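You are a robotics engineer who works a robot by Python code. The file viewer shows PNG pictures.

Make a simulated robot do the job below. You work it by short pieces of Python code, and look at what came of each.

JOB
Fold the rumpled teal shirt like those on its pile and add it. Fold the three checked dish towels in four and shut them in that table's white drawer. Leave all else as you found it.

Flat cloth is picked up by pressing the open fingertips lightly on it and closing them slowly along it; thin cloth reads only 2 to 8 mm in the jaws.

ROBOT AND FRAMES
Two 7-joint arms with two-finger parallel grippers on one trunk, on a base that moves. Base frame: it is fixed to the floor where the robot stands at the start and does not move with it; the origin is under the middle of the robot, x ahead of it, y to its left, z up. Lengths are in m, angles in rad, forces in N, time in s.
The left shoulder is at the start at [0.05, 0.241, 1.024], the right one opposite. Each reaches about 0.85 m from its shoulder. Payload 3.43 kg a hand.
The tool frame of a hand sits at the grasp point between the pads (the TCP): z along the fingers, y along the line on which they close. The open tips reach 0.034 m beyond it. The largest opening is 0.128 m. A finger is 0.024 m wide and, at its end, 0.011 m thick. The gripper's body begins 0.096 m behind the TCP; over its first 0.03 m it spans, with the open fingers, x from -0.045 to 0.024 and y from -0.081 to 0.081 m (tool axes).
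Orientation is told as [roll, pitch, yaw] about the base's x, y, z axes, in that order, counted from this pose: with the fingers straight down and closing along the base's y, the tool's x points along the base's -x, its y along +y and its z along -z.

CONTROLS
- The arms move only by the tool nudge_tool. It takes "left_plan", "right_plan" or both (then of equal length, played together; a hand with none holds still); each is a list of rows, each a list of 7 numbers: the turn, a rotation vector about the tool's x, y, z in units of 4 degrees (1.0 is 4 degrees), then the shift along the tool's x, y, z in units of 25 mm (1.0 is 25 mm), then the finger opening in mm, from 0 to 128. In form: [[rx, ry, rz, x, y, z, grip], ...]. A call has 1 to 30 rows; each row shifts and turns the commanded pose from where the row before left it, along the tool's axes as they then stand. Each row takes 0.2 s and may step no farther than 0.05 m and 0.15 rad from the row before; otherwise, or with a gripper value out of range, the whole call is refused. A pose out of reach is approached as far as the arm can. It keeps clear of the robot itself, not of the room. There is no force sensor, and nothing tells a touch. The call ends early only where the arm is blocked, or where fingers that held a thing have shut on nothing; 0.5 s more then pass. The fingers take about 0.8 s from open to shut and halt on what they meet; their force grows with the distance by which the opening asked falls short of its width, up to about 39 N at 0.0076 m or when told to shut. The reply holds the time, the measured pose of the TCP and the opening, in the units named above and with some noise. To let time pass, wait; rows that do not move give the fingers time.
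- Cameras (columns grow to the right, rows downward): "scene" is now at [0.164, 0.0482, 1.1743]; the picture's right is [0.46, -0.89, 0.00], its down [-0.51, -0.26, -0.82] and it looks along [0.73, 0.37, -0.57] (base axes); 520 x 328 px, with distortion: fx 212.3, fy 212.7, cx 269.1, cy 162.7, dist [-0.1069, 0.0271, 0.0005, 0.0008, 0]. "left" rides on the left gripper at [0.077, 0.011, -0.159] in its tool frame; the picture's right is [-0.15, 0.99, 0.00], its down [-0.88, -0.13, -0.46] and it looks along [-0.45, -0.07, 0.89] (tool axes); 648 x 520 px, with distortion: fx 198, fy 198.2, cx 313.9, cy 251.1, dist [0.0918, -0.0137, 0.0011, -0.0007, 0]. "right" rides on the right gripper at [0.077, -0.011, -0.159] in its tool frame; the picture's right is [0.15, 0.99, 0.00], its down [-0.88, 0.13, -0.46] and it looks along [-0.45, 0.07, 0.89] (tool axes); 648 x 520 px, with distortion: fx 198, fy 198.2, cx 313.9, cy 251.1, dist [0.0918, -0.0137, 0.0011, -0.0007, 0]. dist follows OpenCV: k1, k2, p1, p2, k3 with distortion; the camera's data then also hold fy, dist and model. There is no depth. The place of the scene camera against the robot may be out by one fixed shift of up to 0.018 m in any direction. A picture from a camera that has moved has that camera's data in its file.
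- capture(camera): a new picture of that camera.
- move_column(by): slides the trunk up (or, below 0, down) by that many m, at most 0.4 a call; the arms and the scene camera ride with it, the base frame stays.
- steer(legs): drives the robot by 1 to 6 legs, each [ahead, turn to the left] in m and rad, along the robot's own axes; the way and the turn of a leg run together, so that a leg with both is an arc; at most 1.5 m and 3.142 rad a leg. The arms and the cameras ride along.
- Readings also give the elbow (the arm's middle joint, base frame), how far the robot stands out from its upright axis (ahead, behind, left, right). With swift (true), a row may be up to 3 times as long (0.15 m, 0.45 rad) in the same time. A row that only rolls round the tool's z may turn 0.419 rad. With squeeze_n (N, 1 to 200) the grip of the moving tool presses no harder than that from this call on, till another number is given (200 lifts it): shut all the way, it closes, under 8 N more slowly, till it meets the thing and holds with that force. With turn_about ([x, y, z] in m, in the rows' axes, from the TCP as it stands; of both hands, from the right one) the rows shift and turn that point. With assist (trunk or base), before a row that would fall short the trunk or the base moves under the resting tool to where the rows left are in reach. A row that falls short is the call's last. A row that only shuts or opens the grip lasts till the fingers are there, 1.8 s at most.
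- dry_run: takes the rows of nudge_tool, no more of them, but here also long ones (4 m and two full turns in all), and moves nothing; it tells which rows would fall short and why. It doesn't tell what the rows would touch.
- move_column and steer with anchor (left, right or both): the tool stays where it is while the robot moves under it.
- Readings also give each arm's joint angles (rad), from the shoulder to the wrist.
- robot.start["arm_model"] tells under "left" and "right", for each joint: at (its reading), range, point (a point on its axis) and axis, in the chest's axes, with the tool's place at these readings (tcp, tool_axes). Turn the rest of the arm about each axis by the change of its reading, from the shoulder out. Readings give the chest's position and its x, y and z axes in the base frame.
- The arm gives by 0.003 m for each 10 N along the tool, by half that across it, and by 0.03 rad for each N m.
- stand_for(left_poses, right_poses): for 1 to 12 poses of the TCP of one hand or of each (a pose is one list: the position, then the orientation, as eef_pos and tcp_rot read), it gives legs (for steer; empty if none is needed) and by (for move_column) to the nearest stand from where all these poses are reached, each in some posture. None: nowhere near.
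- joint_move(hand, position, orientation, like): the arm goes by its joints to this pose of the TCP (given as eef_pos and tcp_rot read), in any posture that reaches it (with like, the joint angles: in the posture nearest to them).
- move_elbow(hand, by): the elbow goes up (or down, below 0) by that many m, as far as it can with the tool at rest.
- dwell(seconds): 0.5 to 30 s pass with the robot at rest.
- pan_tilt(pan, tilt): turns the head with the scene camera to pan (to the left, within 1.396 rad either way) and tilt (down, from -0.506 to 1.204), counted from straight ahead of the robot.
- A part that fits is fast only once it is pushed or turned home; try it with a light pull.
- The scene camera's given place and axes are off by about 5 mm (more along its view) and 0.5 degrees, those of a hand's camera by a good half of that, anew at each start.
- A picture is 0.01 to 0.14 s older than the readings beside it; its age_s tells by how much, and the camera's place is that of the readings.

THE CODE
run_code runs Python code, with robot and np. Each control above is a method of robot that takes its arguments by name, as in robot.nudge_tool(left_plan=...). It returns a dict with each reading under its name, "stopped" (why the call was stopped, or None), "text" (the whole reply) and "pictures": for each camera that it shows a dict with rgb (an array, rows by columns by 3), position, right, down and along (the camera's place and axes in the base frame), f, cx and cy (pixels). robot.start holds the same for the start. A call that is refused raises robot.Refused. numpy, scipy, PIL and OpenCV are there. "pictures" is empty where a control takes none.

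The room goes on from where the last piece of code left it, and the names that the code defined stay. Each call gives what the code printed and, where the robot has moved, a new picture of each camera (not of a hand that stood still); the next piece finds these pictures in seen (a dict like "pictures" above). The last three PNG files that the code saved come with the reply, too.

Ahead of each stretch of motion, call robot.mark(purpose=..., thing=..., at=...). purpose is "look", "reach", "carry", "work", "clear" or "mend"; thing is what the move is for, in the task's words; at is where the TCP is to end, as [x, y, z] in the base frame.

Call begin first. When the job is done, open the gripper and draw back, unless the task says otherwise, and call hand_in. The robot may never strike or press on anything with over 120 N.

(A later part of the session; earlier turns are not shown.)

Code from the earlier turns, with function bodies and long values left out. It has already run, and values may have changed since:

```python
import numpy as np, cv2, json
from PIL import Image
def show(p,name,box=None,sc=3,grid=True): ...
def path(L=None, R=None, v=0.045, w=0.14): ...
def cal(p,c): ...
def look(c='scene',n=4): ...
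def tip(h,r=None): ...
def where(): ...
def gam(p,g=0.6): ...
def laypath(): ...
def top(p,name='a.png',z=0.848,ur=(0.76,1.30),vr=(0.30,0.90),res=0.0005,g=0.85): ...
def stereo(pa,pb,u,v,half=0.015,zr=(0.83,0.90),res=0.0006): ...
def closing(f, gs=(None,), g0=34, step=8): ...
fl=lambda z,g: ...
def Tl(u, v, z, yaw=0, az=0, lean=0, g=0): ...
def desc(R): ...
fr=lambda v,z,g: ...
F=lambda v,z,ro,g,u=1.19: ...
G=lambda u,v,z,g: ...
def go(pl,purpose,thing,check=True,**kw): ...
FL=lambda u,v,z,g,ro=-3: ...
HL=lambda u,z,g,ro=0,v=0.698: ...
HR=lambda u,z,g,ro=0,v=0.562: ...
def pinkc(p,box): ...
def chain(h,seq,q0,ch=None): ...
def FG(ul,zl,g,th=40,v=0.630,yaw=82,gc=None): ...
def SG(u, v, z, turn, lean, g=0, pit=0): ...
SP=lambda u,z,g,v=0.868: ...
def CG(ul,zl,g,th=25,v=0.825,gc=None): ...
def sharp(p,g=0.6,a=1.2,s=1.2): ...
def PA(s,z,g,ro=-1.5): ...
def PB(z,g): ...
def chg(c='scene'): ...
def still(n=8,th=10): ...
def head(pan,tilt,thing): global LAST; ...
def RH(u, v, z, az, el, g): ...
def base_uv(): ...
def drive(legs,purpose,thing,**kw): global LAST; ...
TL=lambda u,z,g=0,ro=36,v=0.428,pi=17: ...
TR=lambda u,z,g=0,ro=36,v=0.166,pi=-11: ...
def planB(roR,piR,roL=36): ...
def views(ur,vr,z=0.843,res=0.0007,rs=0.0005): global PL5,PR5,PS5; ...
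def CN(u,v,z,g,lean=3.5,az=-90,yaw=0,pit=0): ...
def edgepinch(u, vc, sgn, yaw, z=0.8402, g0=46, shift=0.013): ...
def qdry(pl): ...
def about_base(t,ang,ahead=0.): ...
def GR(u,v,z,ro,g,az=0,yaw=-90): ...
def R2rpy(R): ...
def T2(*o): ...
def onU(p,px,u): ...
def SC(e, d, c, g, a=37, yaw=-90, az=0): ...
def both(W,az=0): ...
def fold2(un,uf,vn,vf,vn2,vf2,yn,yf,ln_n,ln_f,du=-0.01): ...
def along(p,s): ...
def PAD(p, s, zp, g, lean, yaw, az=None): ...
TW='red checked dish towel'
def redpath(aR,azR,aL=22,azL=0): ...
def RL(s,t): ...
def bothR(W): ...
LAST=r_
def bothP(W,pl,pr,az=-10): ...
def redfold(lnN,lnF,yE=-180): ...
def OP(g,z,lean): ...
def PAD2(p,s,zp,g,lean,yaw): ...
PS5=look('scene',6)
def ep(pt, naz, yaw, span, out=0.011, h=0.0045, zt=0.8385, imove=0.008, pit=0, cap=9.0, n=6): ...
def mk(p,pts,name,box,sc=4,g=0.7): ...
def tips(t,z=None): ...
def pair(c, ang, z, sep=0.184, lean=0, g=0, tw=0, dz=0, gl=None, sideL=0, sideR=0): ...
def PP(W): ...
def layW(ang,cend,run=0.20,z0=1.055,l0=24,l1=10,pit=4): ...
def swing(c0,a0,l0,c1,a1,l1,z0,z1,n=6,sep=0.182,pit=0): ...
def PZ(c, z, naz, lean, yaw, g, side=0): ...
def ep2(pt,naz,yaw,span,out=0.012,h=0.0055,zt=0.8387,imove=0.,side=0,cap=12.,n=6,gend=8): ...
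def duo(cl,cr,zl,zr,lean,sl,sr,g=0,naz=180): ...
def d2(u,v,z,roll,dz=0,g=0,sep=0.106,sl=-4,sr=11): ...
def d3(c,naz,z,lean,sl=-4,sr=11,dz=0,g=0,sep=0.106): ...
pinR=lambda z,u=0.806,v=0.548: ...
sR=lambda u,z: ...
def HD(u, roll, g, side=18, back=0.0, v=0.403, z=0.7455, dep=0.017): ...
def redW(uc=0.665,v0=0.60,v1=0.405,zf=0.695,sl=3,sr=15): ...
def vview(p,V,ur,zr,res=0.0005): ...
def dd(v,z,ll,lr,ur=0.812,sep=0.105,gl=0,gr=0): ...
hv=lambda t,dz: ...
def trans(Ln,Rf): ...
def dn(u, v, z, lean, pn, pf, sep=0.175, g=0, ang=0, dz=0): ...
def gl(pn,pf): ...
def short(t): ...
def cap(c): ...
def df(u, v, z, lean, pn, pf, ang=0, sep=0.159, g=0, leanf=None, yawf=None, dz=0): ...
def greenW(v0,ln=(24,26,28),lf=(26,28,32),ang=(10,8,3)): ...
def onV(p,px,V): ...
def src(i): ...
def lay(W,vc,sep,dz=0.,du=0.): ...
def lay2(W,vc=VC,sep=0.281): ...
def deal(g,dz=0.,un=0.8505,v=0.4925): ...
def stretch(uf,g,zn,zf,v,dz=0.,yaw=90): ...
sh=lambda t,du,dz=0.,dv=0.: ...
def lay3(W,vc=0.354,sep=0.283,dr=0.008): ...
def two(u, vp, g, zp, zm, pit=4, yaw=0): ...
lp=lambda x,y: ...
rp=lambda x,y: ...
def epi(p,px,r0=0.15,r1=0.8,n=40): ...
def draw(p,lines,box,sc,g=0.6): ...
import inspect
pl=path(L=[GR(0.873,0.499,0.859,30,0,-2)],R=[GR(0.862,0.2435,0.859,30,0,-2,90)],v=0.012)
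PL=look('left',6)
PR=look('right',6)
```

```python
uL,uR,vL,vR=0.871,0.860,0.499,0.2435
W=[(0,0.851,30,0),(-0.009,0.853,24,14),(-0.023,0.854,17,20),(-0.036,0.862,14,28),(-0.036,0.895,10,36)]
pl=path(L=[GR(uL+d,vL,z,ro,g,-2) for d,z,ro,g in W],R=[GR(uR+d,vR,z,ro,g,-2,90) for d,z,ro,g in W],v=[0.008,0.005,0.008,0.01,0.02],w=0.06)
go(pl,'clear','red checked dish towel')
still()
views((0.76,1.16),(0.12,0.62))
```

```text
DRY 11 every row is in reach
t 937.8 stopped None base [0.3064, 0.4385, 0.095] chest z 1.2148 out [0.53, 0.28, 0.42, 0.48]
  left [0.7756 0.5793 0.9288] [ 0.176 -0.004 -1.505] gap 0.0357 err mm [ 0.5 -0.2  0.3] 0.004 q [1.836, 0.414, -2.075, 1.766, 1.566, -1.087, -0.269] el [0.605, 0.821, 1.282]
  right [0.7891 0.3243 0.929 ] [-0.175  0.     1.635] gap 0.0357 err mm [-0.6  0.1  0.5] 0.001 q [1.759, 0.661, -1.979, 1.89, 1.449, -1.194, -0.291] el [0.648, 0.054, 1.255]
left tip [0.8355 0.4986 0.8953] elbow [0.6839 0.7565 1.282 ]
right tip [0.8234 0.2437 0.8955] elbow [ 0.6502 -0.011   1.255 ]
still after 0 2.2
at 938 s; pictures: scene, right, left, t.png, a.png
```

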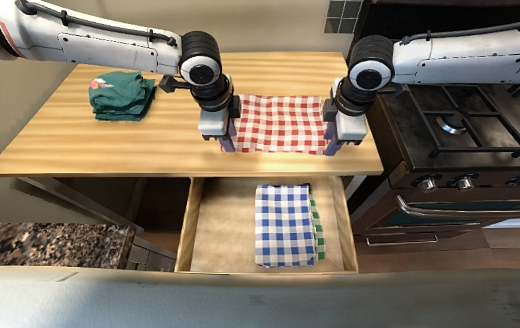

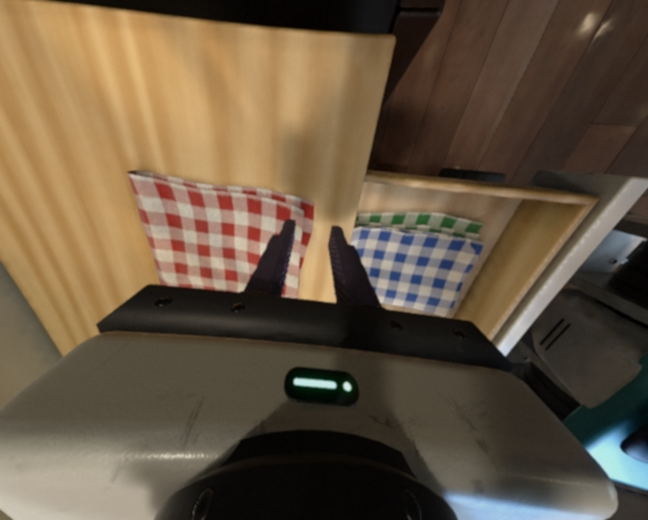

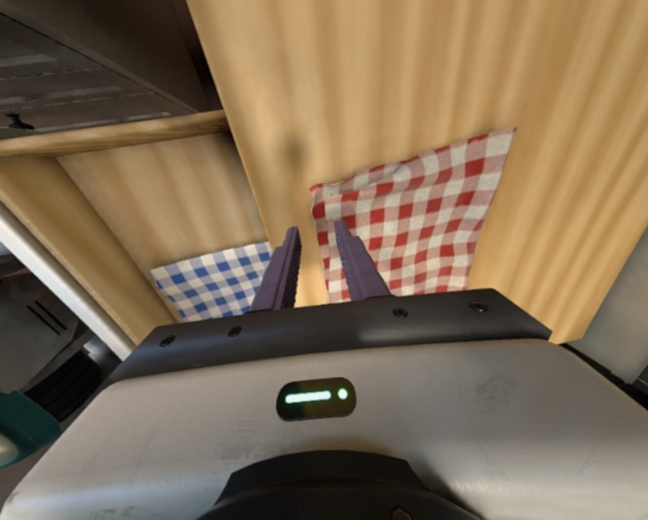

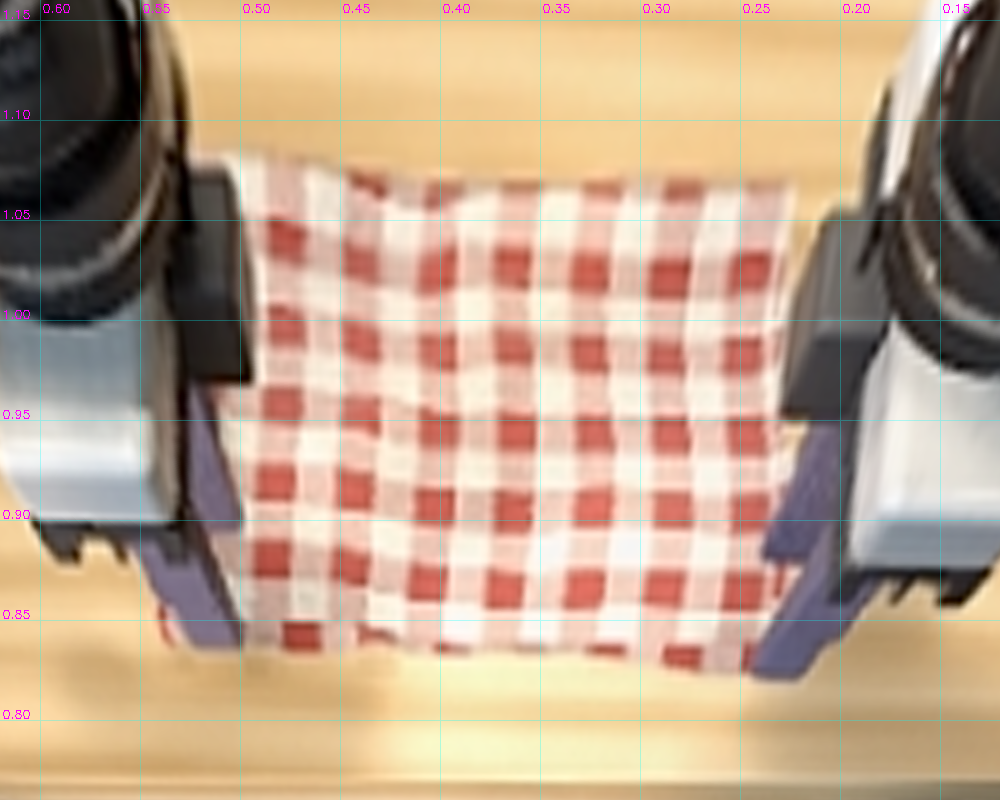

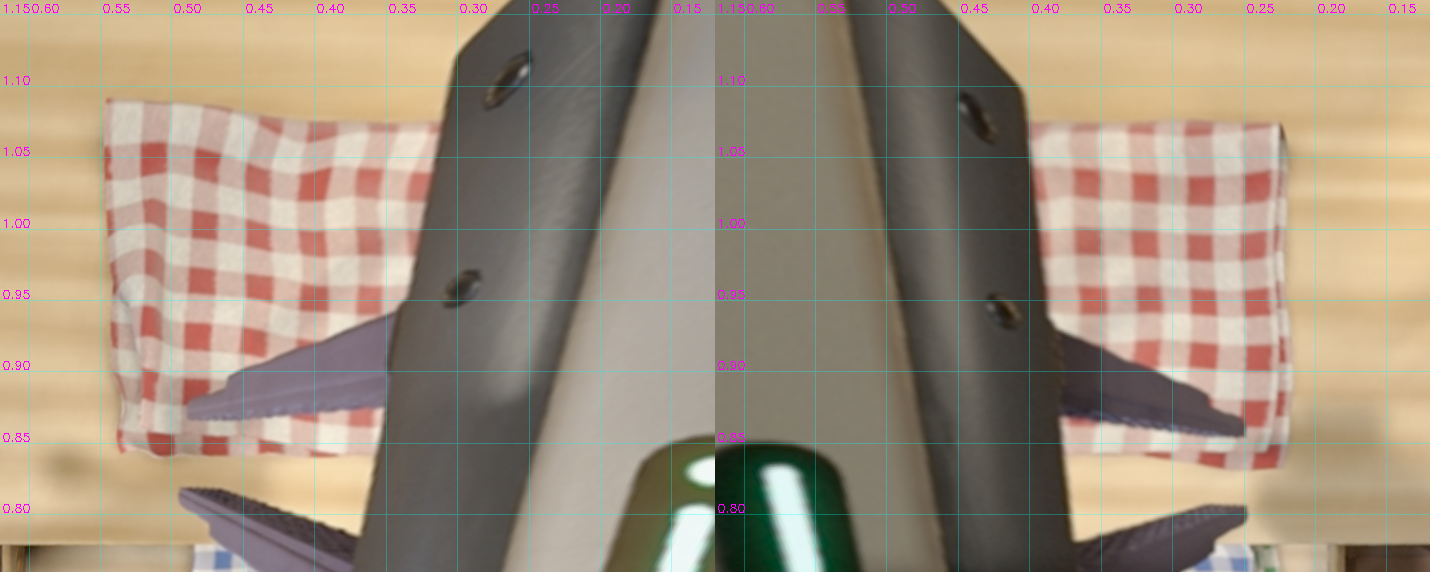

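```python
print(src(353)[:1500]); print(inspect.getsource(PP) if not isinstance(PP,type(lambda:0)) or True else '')
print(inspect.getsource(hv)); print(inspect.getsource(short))
PS6=look('scene',8);PL6=look('left',4);PR6=look('right',4)
Image.fromarray(np.hstack([top(sharp(p,1,0.6),None,0.843,(0.81,0.93),(0.30,0.48),0.0003,0.75) for p in (PL6,PS6,PR6)])).save('a.png')
```

```text
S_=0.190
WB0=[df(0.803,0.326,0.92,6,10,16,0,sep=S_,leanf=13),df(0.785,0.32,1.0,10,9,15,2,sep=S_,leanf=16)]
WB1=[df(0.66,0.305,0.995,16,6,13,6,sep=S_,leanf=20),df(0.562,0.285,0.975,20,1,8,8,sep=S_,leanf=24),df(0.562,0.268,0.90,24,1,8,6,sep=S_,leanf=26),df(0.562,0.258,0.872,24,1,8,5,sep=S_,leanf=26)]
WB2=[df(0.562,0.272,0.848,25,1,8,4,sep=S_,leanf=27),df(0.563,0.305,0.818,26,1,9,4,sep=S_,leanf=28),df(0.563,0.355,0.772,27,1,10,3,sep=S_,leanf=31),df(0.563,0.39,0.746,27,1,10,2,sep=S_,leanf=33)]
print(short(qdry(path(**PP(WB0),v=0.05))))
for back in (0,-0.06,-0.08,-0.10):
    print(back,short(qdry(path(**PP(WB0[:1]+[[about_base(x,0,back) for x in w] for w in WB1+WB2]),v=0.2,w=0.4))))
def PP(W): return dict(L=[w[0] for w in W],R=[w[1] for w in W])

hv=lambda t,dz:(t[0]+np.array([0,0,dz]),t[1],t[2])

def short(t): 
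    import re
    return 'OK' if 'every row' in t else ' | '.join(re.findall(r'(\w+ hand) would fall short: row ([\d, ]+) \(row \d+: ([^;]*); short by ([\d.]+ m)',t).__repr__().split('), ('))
at 938 s; pictures: a.png
```

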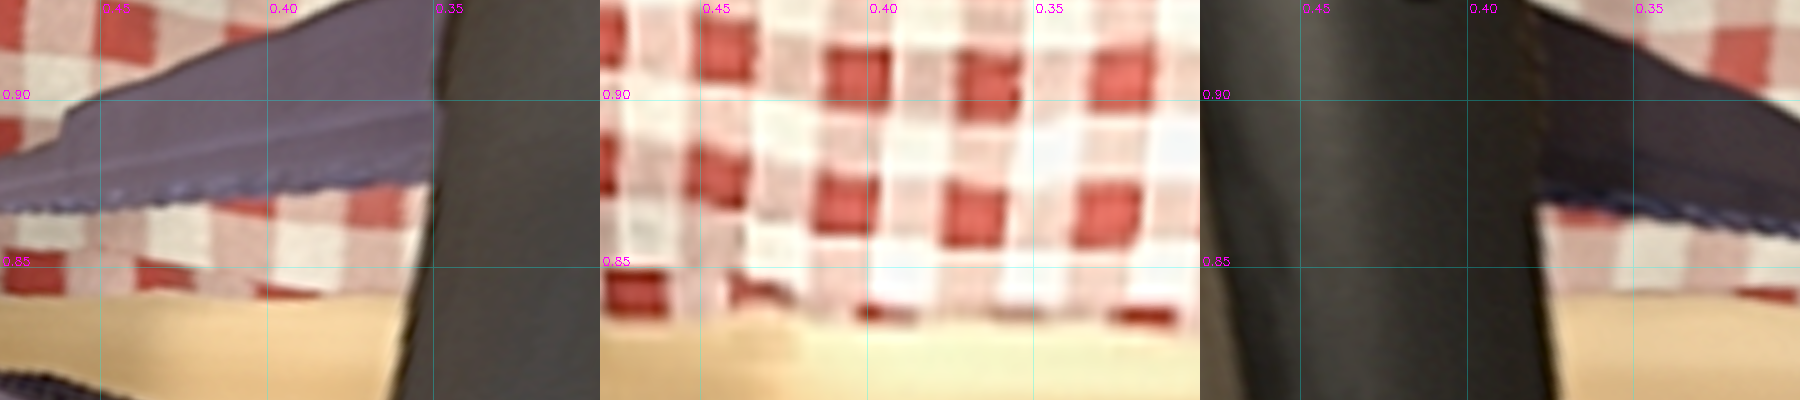

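```python
VM=0.387;un=0.8535
WR=ep2((un,VM+0.024),-90,0,0.065,h=0.005,side=-4,cap=9,n=9,imove=0.004)
Lw=PZ((1.036,0.468),0.925,-90,14,-180,50,-19)
Rt=PZ((un,VM-0.033),0.853,-90,0,0,0,-10)
Lv=GR(0.916,0.53,0.93,12,44,0,-130);Rv=GR(0.842,0.297,0.905,7,58,0,48)
for pf in (16,18,20,22,24,26,28):
    WL=ep2((1.043,VM+0.008),-85,-175,0.046,h=0.007,side=-pf,cap=13,out=0.013,n=7,imove=0.008)
    plan=path(L=[Lv,Lw,None,None,None,hv(WL[0],0.0),WL[2],WL[-1]],R=[Rv,WR[0],WR[2],WR[-1],Rt,None,None,None],v=0.1,w=0.4)
    t_=short(qdry(plan));print(pf,t_)
    if t_=='OK':break
```

```text
16 [('left hand', '10, 11, 12', "the arm would meet the robot's body", '0.018 m')]
18 [('left hand', '10, 11, 12', 'the arm is stretched', '0.009 m')]
20 [('left hand', '11', "the arm would meet the robot's body", '0.03 m')]
22 OK
at 938 s; pictures: scene
```

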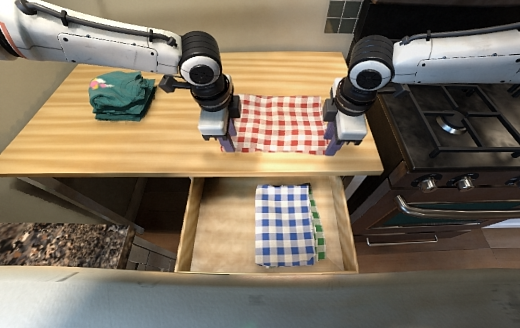

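```python
Lw=PZ((1.036,0.468),0.925,-90,14,-180,50,-21)
go(path(L=[Lv,Lw]+[None]*(len(WR)-1),R=[Rv]+WR,v=[0.035,0.035,0.025,0.012]+[0.02]*10),'reach',TW)
print(LAST['right_finger_gap'])
PR6=look('right',4);PL6=look('left',3)
a=mk(sharp(PR6,1.0,0.6),[],None,(250,170,380,300),7);b=mk(sharp(PL6,1.0,0.6),tips(WL[2]),None,(200,140,382,322),5)
Image.fromarray(np.hstack([a,b])).save('b.png')
```

```text
DRY 26 every row is in reach
t 943.5 stopped None base [0.3064, 0.4385, 0.095] chest z 1.2138 out [0.7, 0.28, 0.38, 0.33]
  left [0.971  0.5759 0.9566] [ 0.262  0.356 -2.95 ] gap 0.0496 err mm [-0.2  0.4  0.8] 0.002 q [1.628, 0.264, -1.861, 1.007, 1.684, -0.937, -2.342] el [0.631, 0.776, 1.226]
  right [0.8114 0.4437 0.878 ] [-0.154 -0.072  0.106] gap 0.0061 err mm [0.4 1.3 3.2] 0.007 q [1.606, 0.122, -1.967, 1.332, 1.574, -1.316, 1.211] el [0.69, 0.215, 1.217]
left tip [1.0358 0.4684 0.9258] elbow [0.7053 0.7091 1.226 ]
right tip [0.8541 0.3553 0.8445] elbow [0.708 0.145 1.217]
0.0061
at 944 s; pictures: scene, right, left, b.png
```

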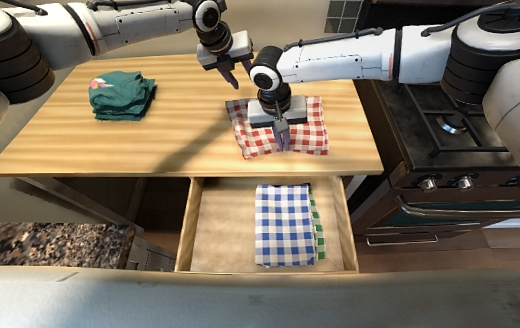

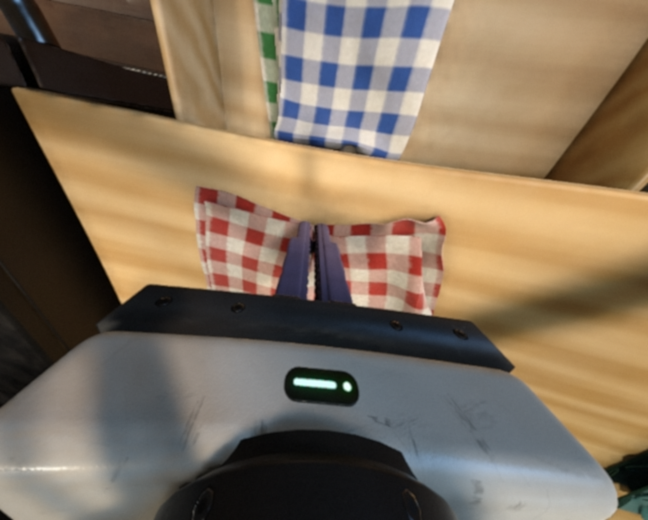

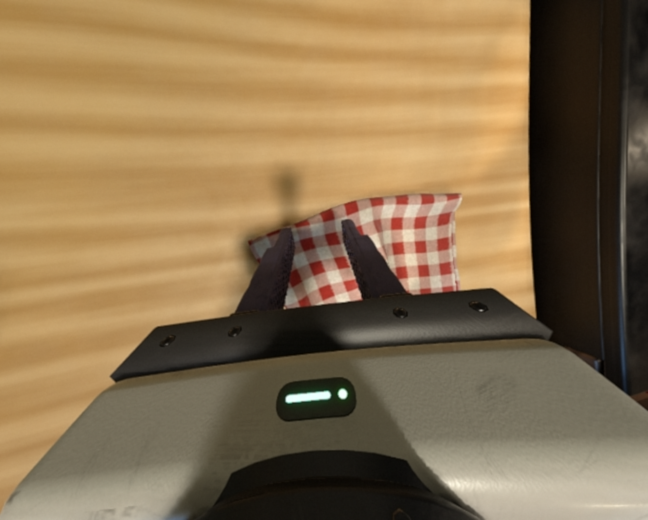

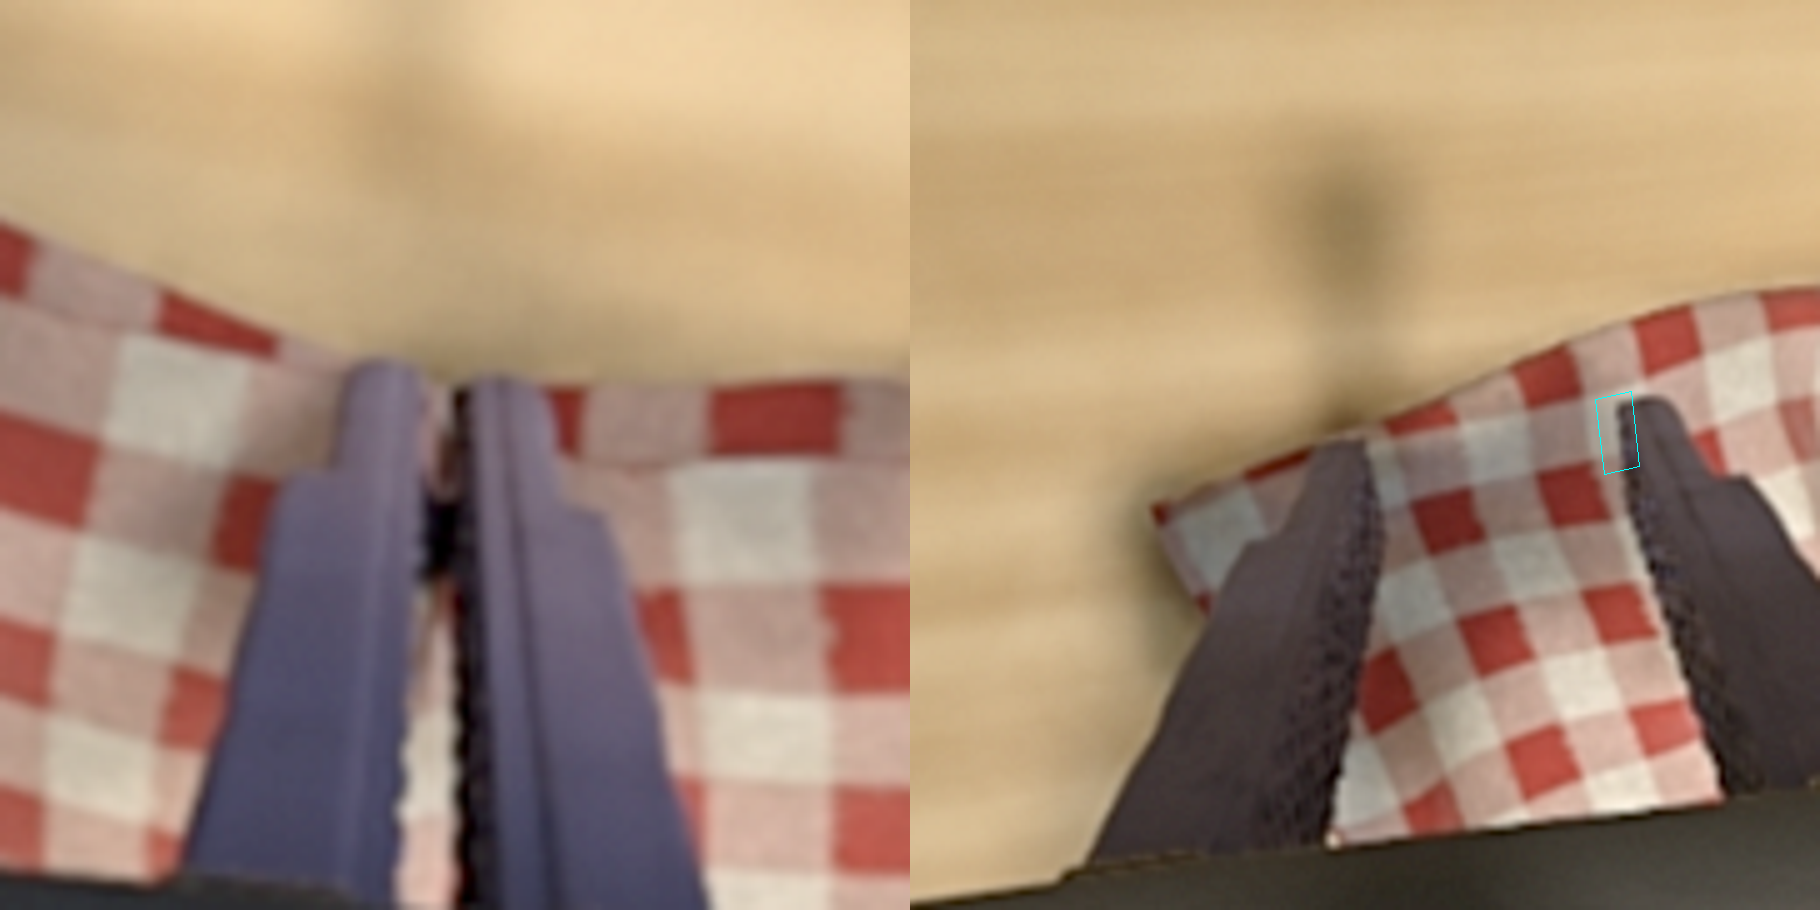

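```python
Rt=PZ((un,0.355),0.853,-90,0,0,0,-10)
go(path(R=[Rt],v=0.01,w=0.1),'reach',TW)
PR6=look('right',4);PL6=look('left',4);PS6=look('scene',4)
mk(sharp(PR6,1.0,0.6),[],'b.png',(180,170,460,320),6,0.55)
Image.fromarray(np.hstack([top(p,None,0.846,(0.80,1.14),(0.19,0.58),0.0005,0.7) for p in (PL6,PS6)])).save('a.png')
```

```text
DRY 2 every row is in reach
t 944.4 stopped None base [0.3064, 0.4385, 0.095] chest z 1.2178 out [0.7, 0.28, 0.37, 0.38]
  left [0.9714 0.5759 0.9562] [ 0.262  0.356 -2.95 ] gap 0.0496 err mm [0.2 0.4 0.4] 0.002 q [1.621, 0.262, -1.862, 1.005, 1.682, -0.932, -2.342] el [0.631, 0.776, 1.228]
  right [0.8078 0.4373 0.8863] [-0.003 -0.171  0.096] gap 0.0049 err mm [-0.1 -0.5 -0.2] 0.006 q [1.637, 0.281, -1.974, 1.564, 1.463, -1.143, 1.326] el [0.688, 0.166, 1.23]
left tip [1.0362 0.4683 0.9254] elbow [0.7053 0.7091 1.228 ]
right tip [0.8532 0.3543 0.8528] elbow [0.7011 0.0965 1.23  ]
at 944 s; pictures: scene, right, b.png, a.png
```

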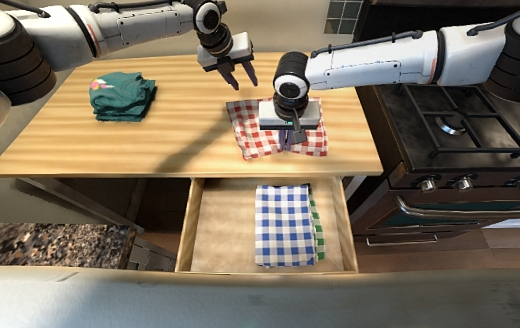

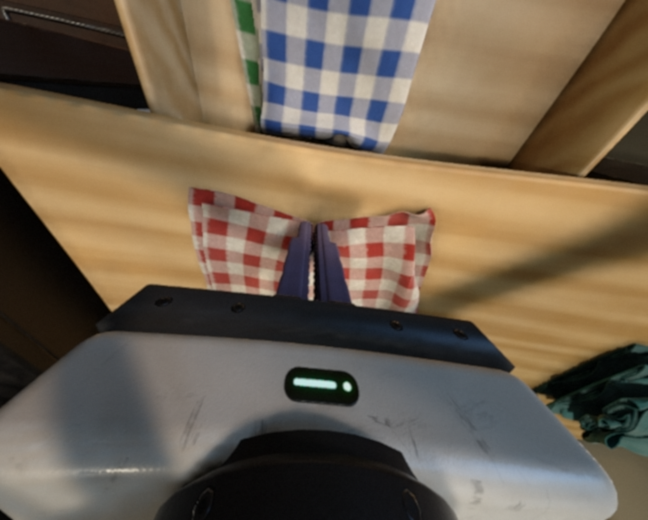

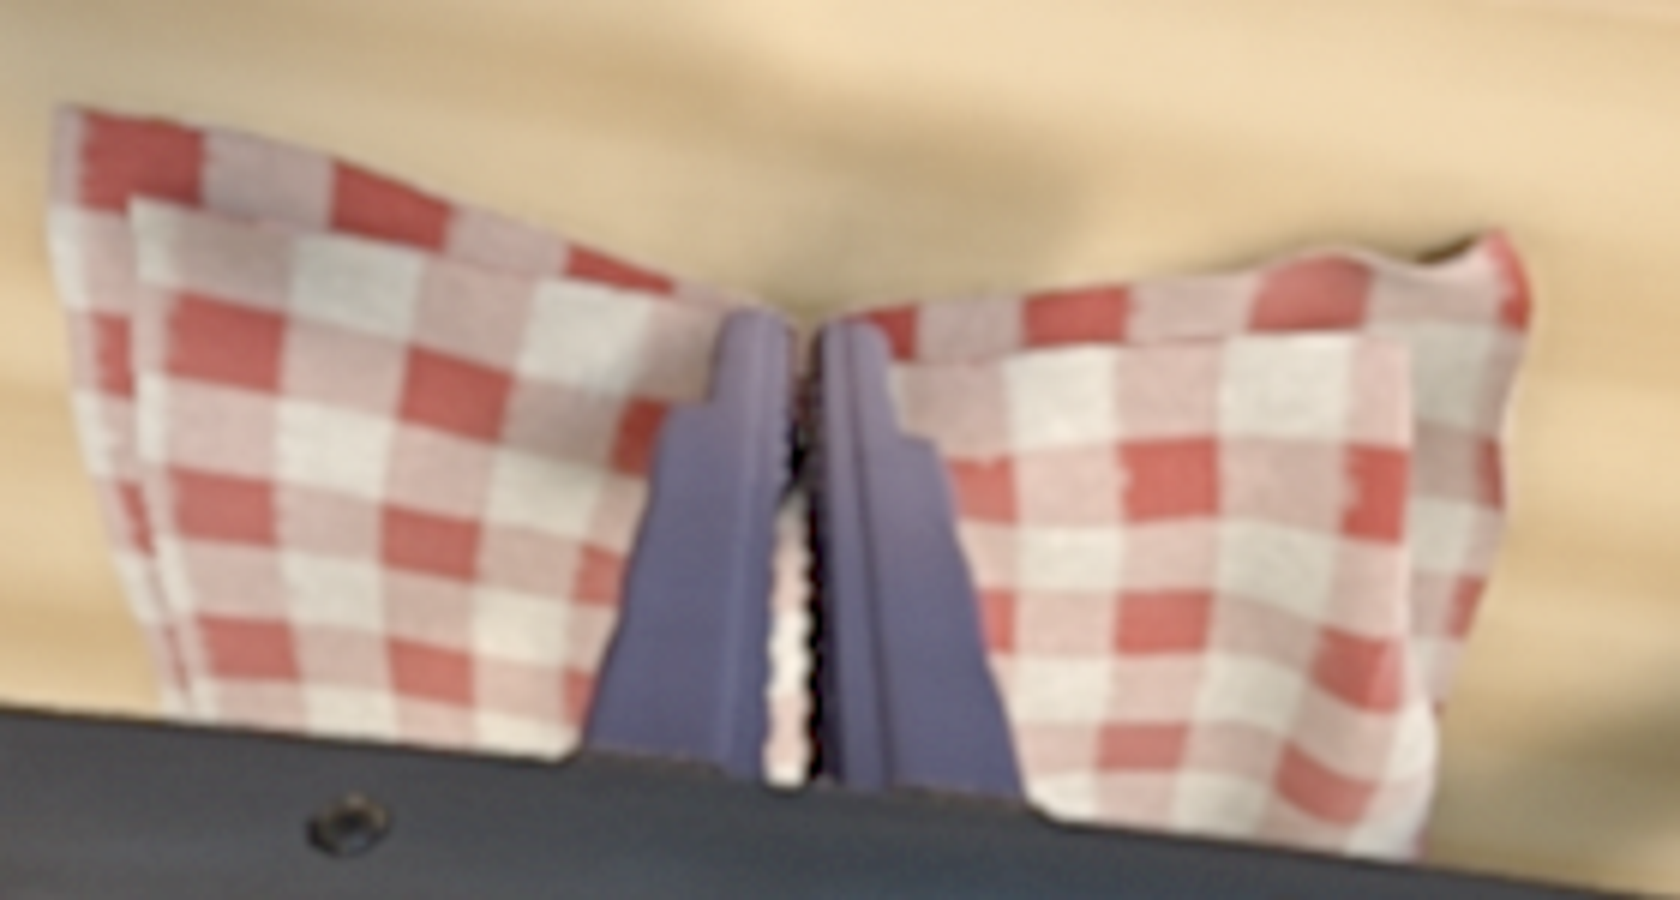

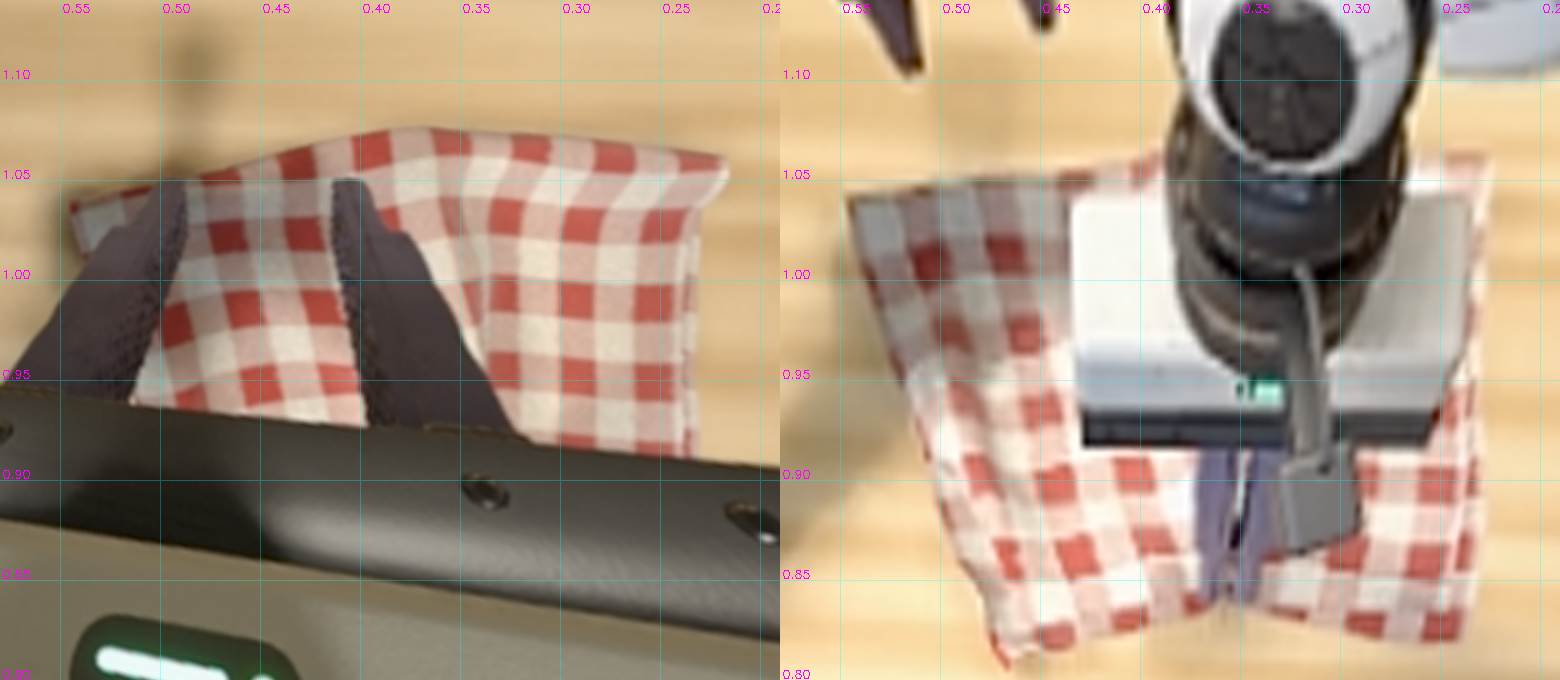

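```python
for pf in (16,18,20,22,24):
    WL=ep2((1.040,0.398),-85,-175,0.047,h=0.007,side=-pf,cap=13,out=0.013,n=7,imove=0.008)
    plan=path(L=[hv(WL[0],0.0)]+WL[1:],v=[0.03,0.025,0.012]+[0.02]*(len(WL)-3))
    t_=short(qdry(plan));print(pf,t_)
    if t_=='OK':break
if t_=='OK':
    go(plan,'reach',TW)
    tl=tip('left');tr=tip('right');S_=np.hypot(*(tl-tr)[:2]);ang=np.degrees(np.arctan2(tl[1]-tr[1],tl[0]-tr[0]));print(S_,ang,LAST['left_finger_gap'])
    PL6=look('left',3);PR6=look('right',3)
    a=mk(sharp(PL6,1,0.6),[],None,(240,150,400,300),6);b=mk(sharp(PR6,1,0.6),[],None,(230,160,390,310),6)
    Image.fromarray(np.hstack([a,b])).save('b.png')
```

```text
16 [('left hand', '4, 5, 7', 'the arm is stretched', '0.012 m')]
18 [('left hand', '4, 5, 6, 7', 'the arm is stretched', '0.003 m')]
20 [('left hand', '7', "the arm would meet the robot's body", '0.01 m')]
22 OK
DRY 15 every row is in reach
t 947.8 stopped None base [0.3064, 0.4385, 0.095] chest z 1.2139 out [0.71, 0.28, 0.3, 0.38]
  left [0.9888 0.4685 0.8801] [ 0.248  0.384 -2.861] gap 0.0055 err mm [ 1.  -1.4  4.2] 0.011 q [1.443, -0.168, -1.925, 0.52, 1.649, -0.864, -2.253] el [0.638, 0.644, 1.168]
  right [0.8074 0.4374 0.8872] [ 0.002 -0.171  0.096] gap 0.0049 err mm [-0.5 -0.4  0.7] 0.005 q [1.642, 0.286, -1.967, 1.569, 1.468, -1.147, 1.325] el [0.687, 0.165, 1.228]
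left tip [1.0443 0.3615 0.8495] elbow [0.6991 0.5771 1.168 ]
right tip [0.8528 0.3547 0.8537] elbow [0.7    0.0956 1.228 ]
0.19157929435940382 2.0334217114892317 0.0055
at 948 s; pictures: scene, left, b.png
```

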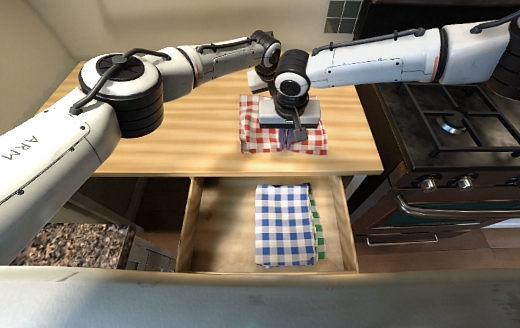

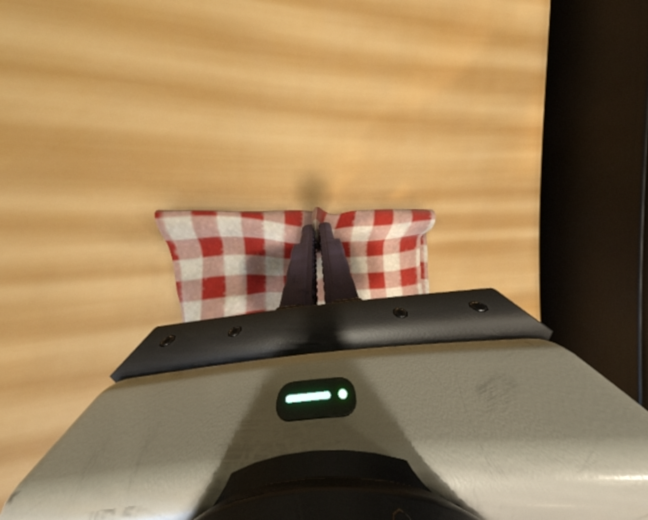

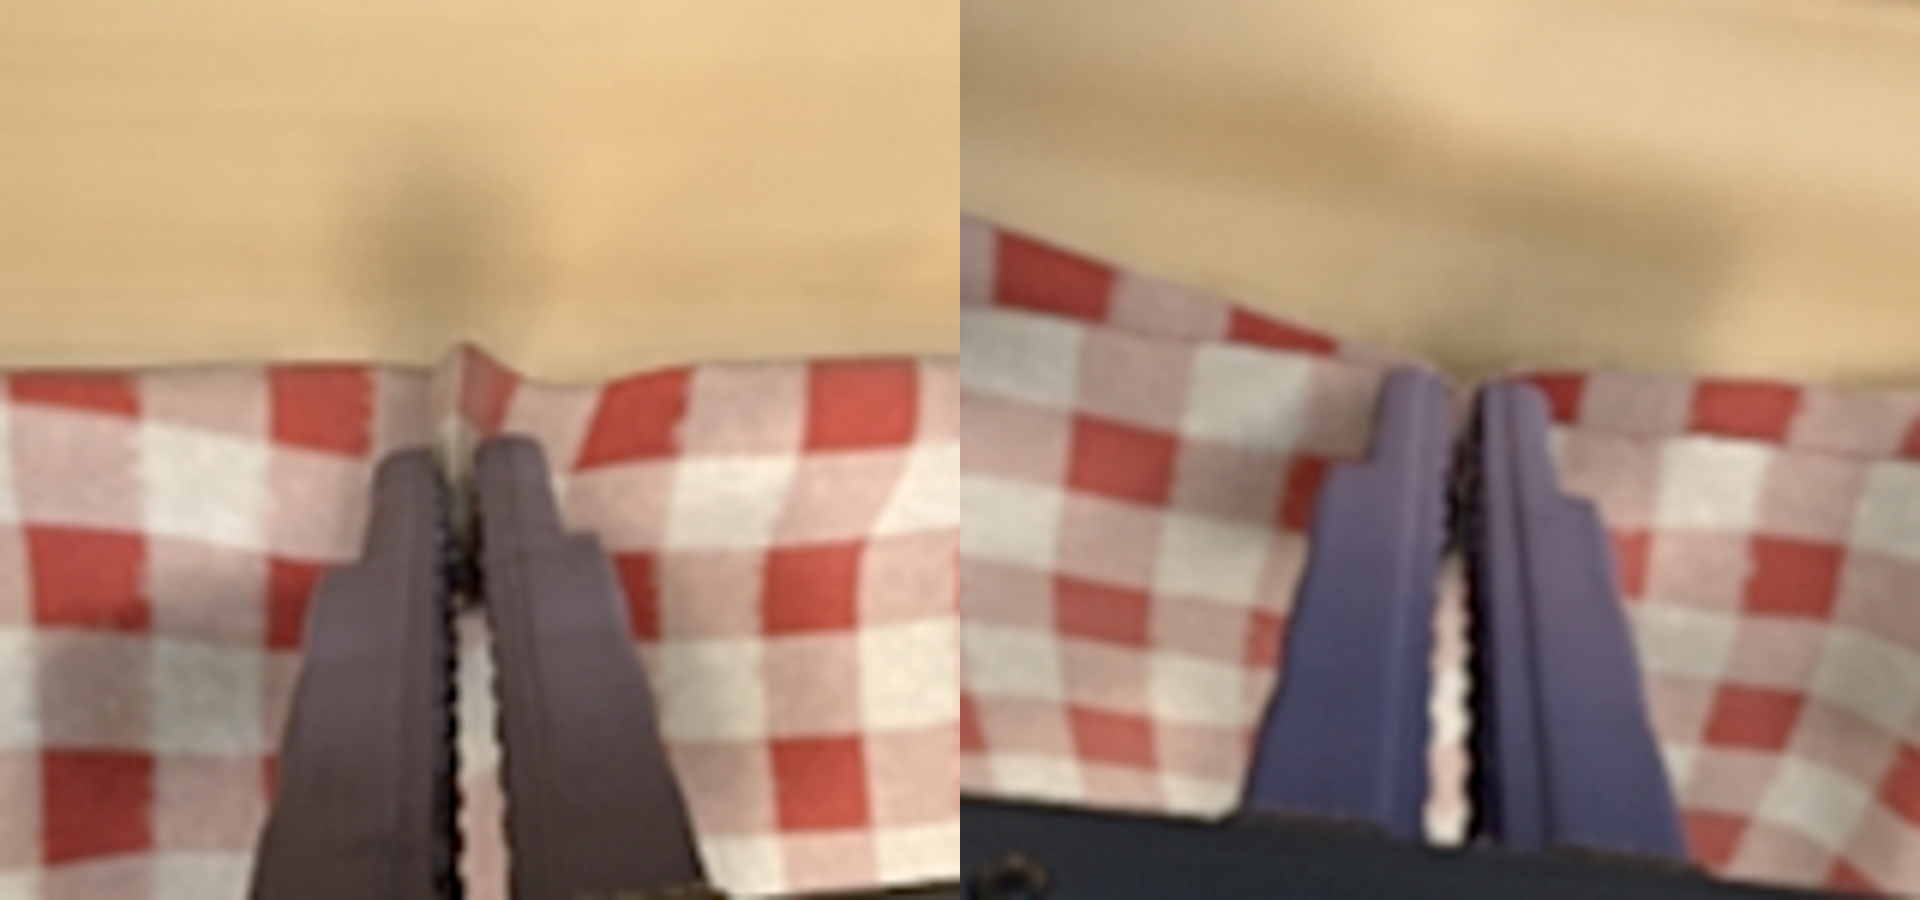

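```python
S_=0.190
WB0=[df(0.853,0.355,0.866,3,10,22,2,sep=S_,leanf=12),df(0.848,0.355,0.92,6,10,20,1,sep=S_,leanf=13),df(0.828,0.348,1.0,10,9,17,2,sep=S_,leanf=16)]
pl=path(**PP(WB0),v=[0.01,0.02,0.028])
t_=short(qdry(pl));print(t_)
if t_=='OK':
    go(pl,'carry',TW)
    still()
    PL6=look('left',3);PR6=look('right',3);PS6=look('scene',3)
    a=mk(sharp(PL6,1,0.6),[],None,(260,150,380,290),7,0.6);b=mk(sharp(PR6,1,0.6),[],None,(255,150,375,290),7,0.6)
    Image.fromarray(np.hstack([a,b])).save('b.png');show(sharp(PS6,0.8,0.6),'s.png',(220,50,350,180),7)
```

```text
OK
DRY 9 every row is in reach
t 950.2 stopped None base [0.3064, 0.4385, 0.095] chest z 1.2142 out [0.7, 0.28, 0.29, 0.35]
  left [0.9668 0.4616 1.0314] [ 0.288  0.285 -2.924] gap 0.0032 err mm [ 0.5 -0.4  0.1] 0.003 q [1.719, -0.04, -1.791, 0.742, 1.808, -1.129, -2.293] el [0.642, 0.683, 1.256]
  right [0.7825 0.4338 1.0335] [-0.178 -0.154  0.159] gap 0.0049 err mm [-0.6 -0.2  0.4] 0.004 q [1.932, 0.227, -1.854, 1.62, 1.717, -1.491, 1.285] el [0.672, 0.182, 1.317]
left tip [1.0183 0.3543 1.0001] elbow [0.707  0.6155 1.256 ]
right tip [0.8274 0.3478 1.0004] elbow [0.6868 0.114  1.317 ]
still after 2 2.0
at 952 s; pictures: scene, right, left, b.png, s.png
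```

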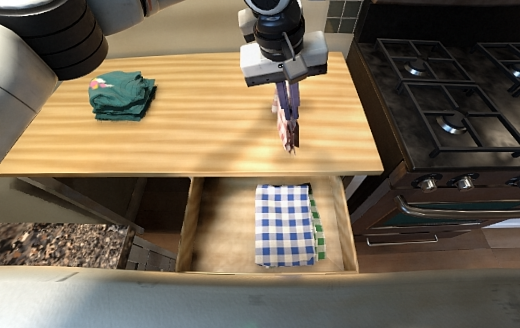

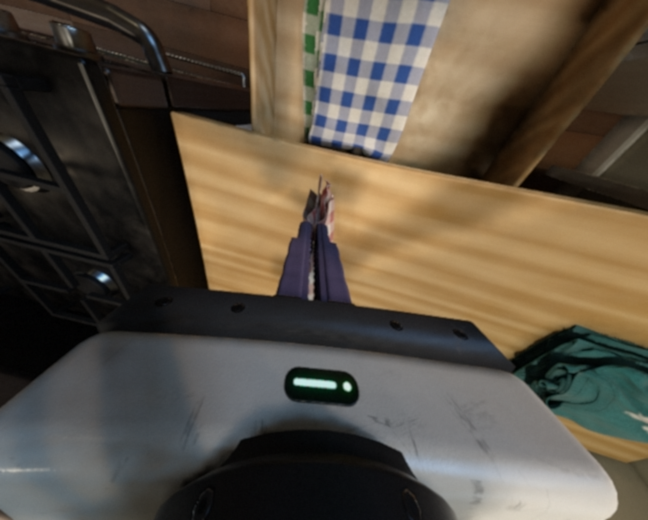

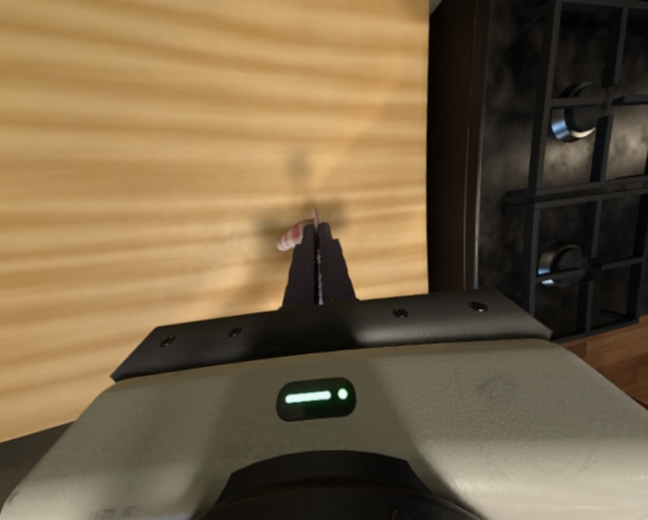

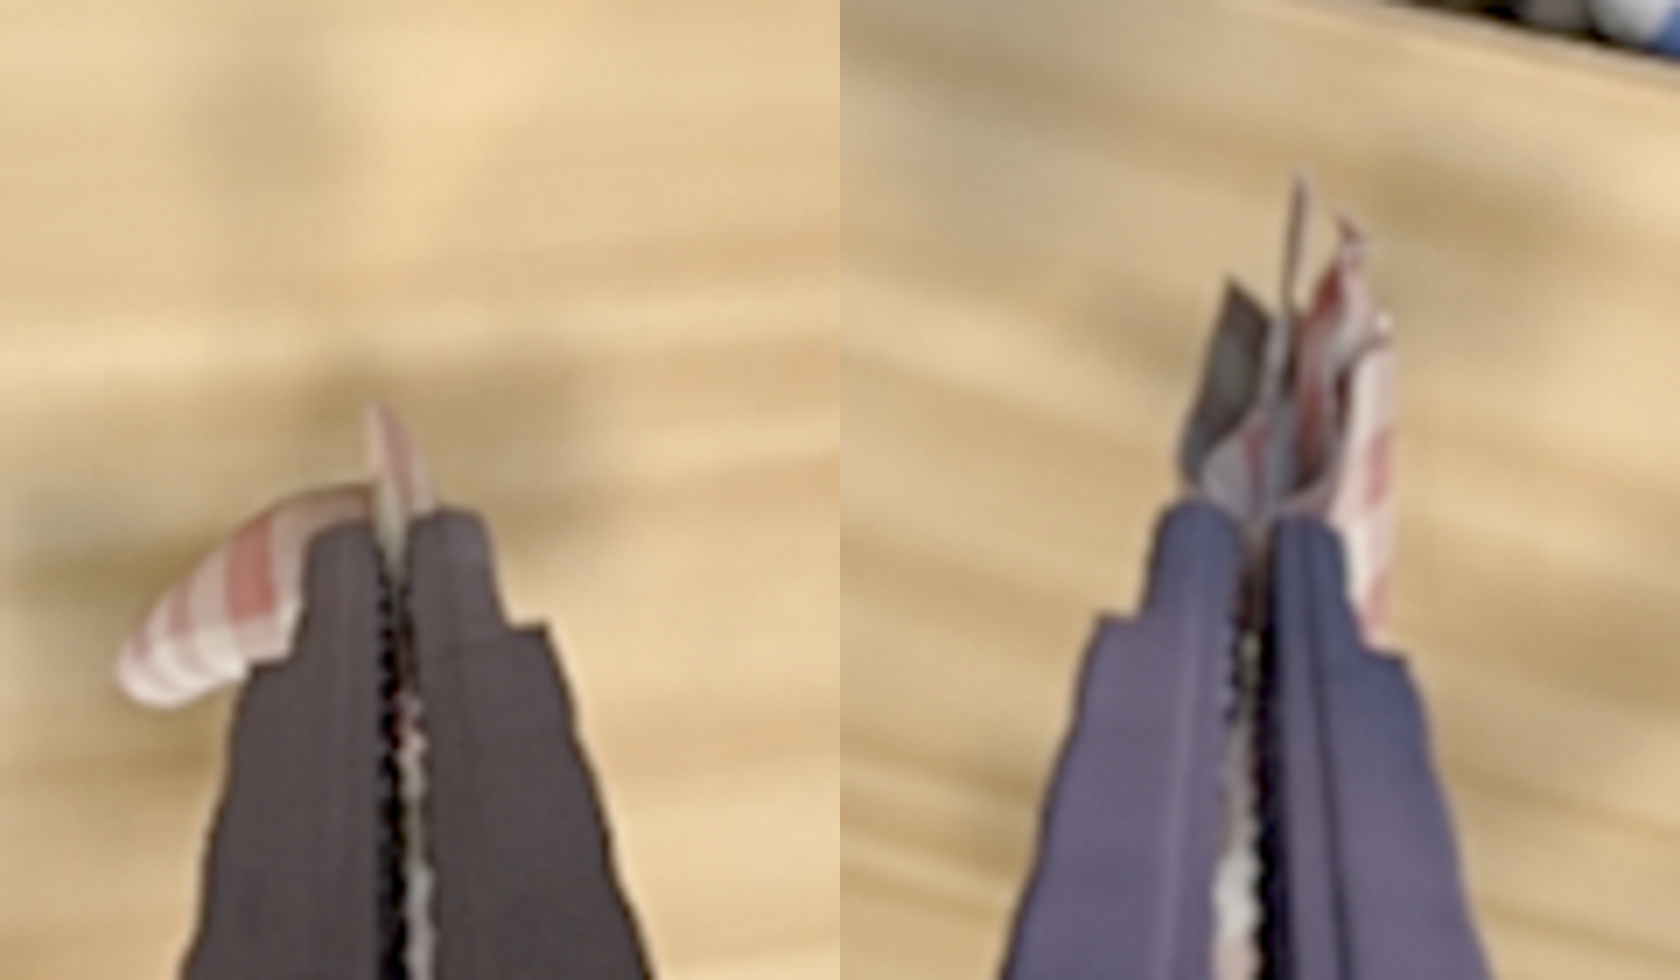

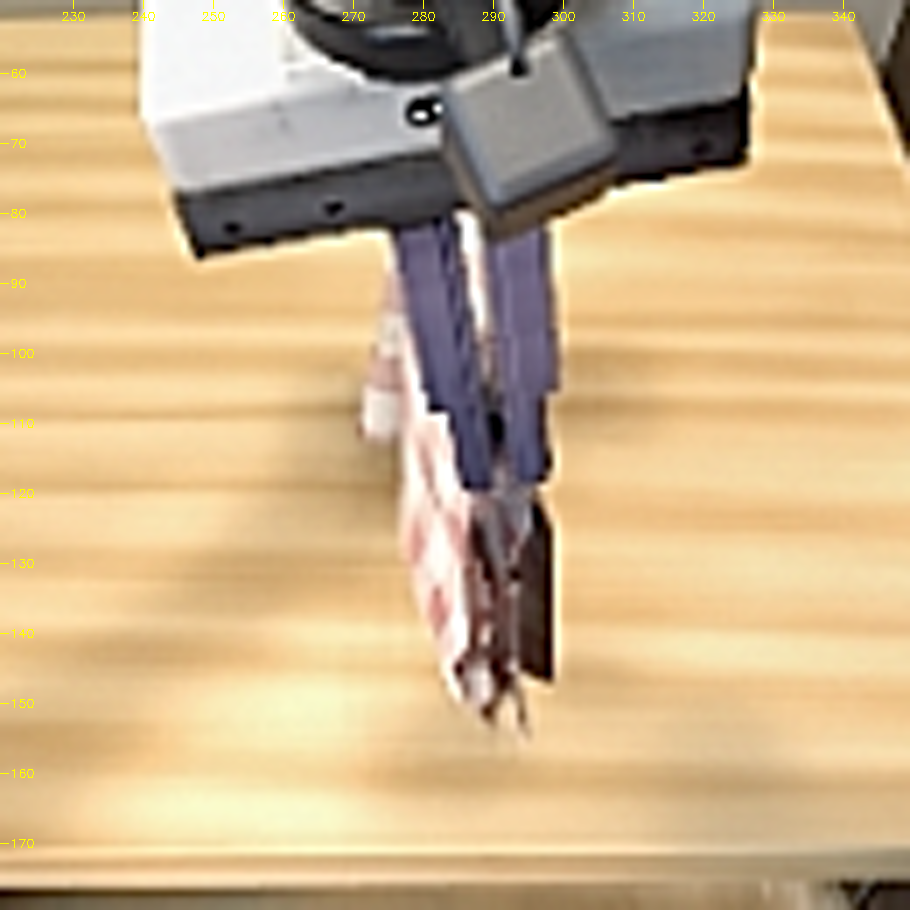

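```python
WB1=[df(0.66,0.31,0.998,15,6,14,5,sep=S_,leanf=20),df(0.562,0.28,0.98,20,1,8,7,sep=S_,leanf=24),df(0.562,0.262,0.915,24,1,8,5,sep=S_,leanf=26),df(0.562,0.256,0.892,24,1,8,3,sep=S_,leanf=26)]
WB2=[df(0.563,0.258,0.872,24,1,8,0,sep=S_,leanf=27),df(0.564,0.285,0.852,25,1,8,0,sep=S_,leanf=28),df(0.564,0.32,0.827,26,1,9,1,sep=S_,leanf=29),df(0.564,0.365,0.783,27,1,10,2,sep=S_,leanf=31),df(0.564,0.396,0.757,27,1,10,2,sep=S_,leanf=33)]
t_=short(qdry(path(**PP([[about_base(x,0,-0.062) for x in w] for w in WB1+WB2]),v=0.2,w=0.4)));print(t_)
```

```text
OK
at 952 s; pictures: scene
```

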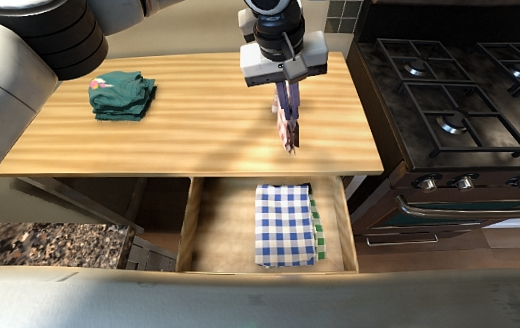

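```python
drive([[-0.062,0]],'carry',TW)
go(path(**PP(WB1),v=[0.03,0.03,0.026,0.018]),'carry',TW)
still()
PL6=look('left',3);PR6=look('right',3);PS6=look('scene',4)
a=mk(sharp(PL6,1,0.6),[],None,(240,160,400,310),6,0.6);b=mk(sharp(PR6,1,0.6),[],None,(240,160,400,310),6,0.6)
Image.fromarray(np.hstack([a,b])).save('b.png');show(sharp(PS6,0.7,0.6),'s.png',(240,130,380,270),7)
```

```text
None [ 0.2868  0.407  -0.001 ]
left tip [0.9551 0.3552 1.001 ] elbow [0.6448 0.6167 1.256 ]
right tip [0.7649 0.3487 1.0006] elbow [0.6245 0.1142 1.317 ]
DRY 13 every row is in reach
t 957.4 stopped None base [0.2444, 0.4336, 0.099] chest z 1.2168 out [0.53, 0.28, 0.31, 0.36]
  left [0.7156 0.3535 0.9224] [ 0.454  0.124 -2.922] gap 0.0032 err mm [ 1.1 -0.   0.1] 0.007 q [1.655, 0.086, -1.939, 1.539, 1.527, -0.761, -1.545] el [0.579, 0.717, 1.236]
  right [0.5321 0.3249 0.9224] [-0.422 -0.012  0.161] gap 0.0049 err mm [ 1.2  0.5 -0.7] 0.005 q [1.834, 0.208, -2.086, 2.227, 1.628, -1.459, 1.868] el [0.62, 0.181, 1.287]
left tip [0.7528 0.2659 0.8921] elbow [0.6477 0.6556 1.236 ]
right tip [0.5631 0.2563 0.8914] elbow [0.635  0.1182 1.287 ]
still after 0 1.9
at 958 s; pictures: scene, right, left, b.png, s.png
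```

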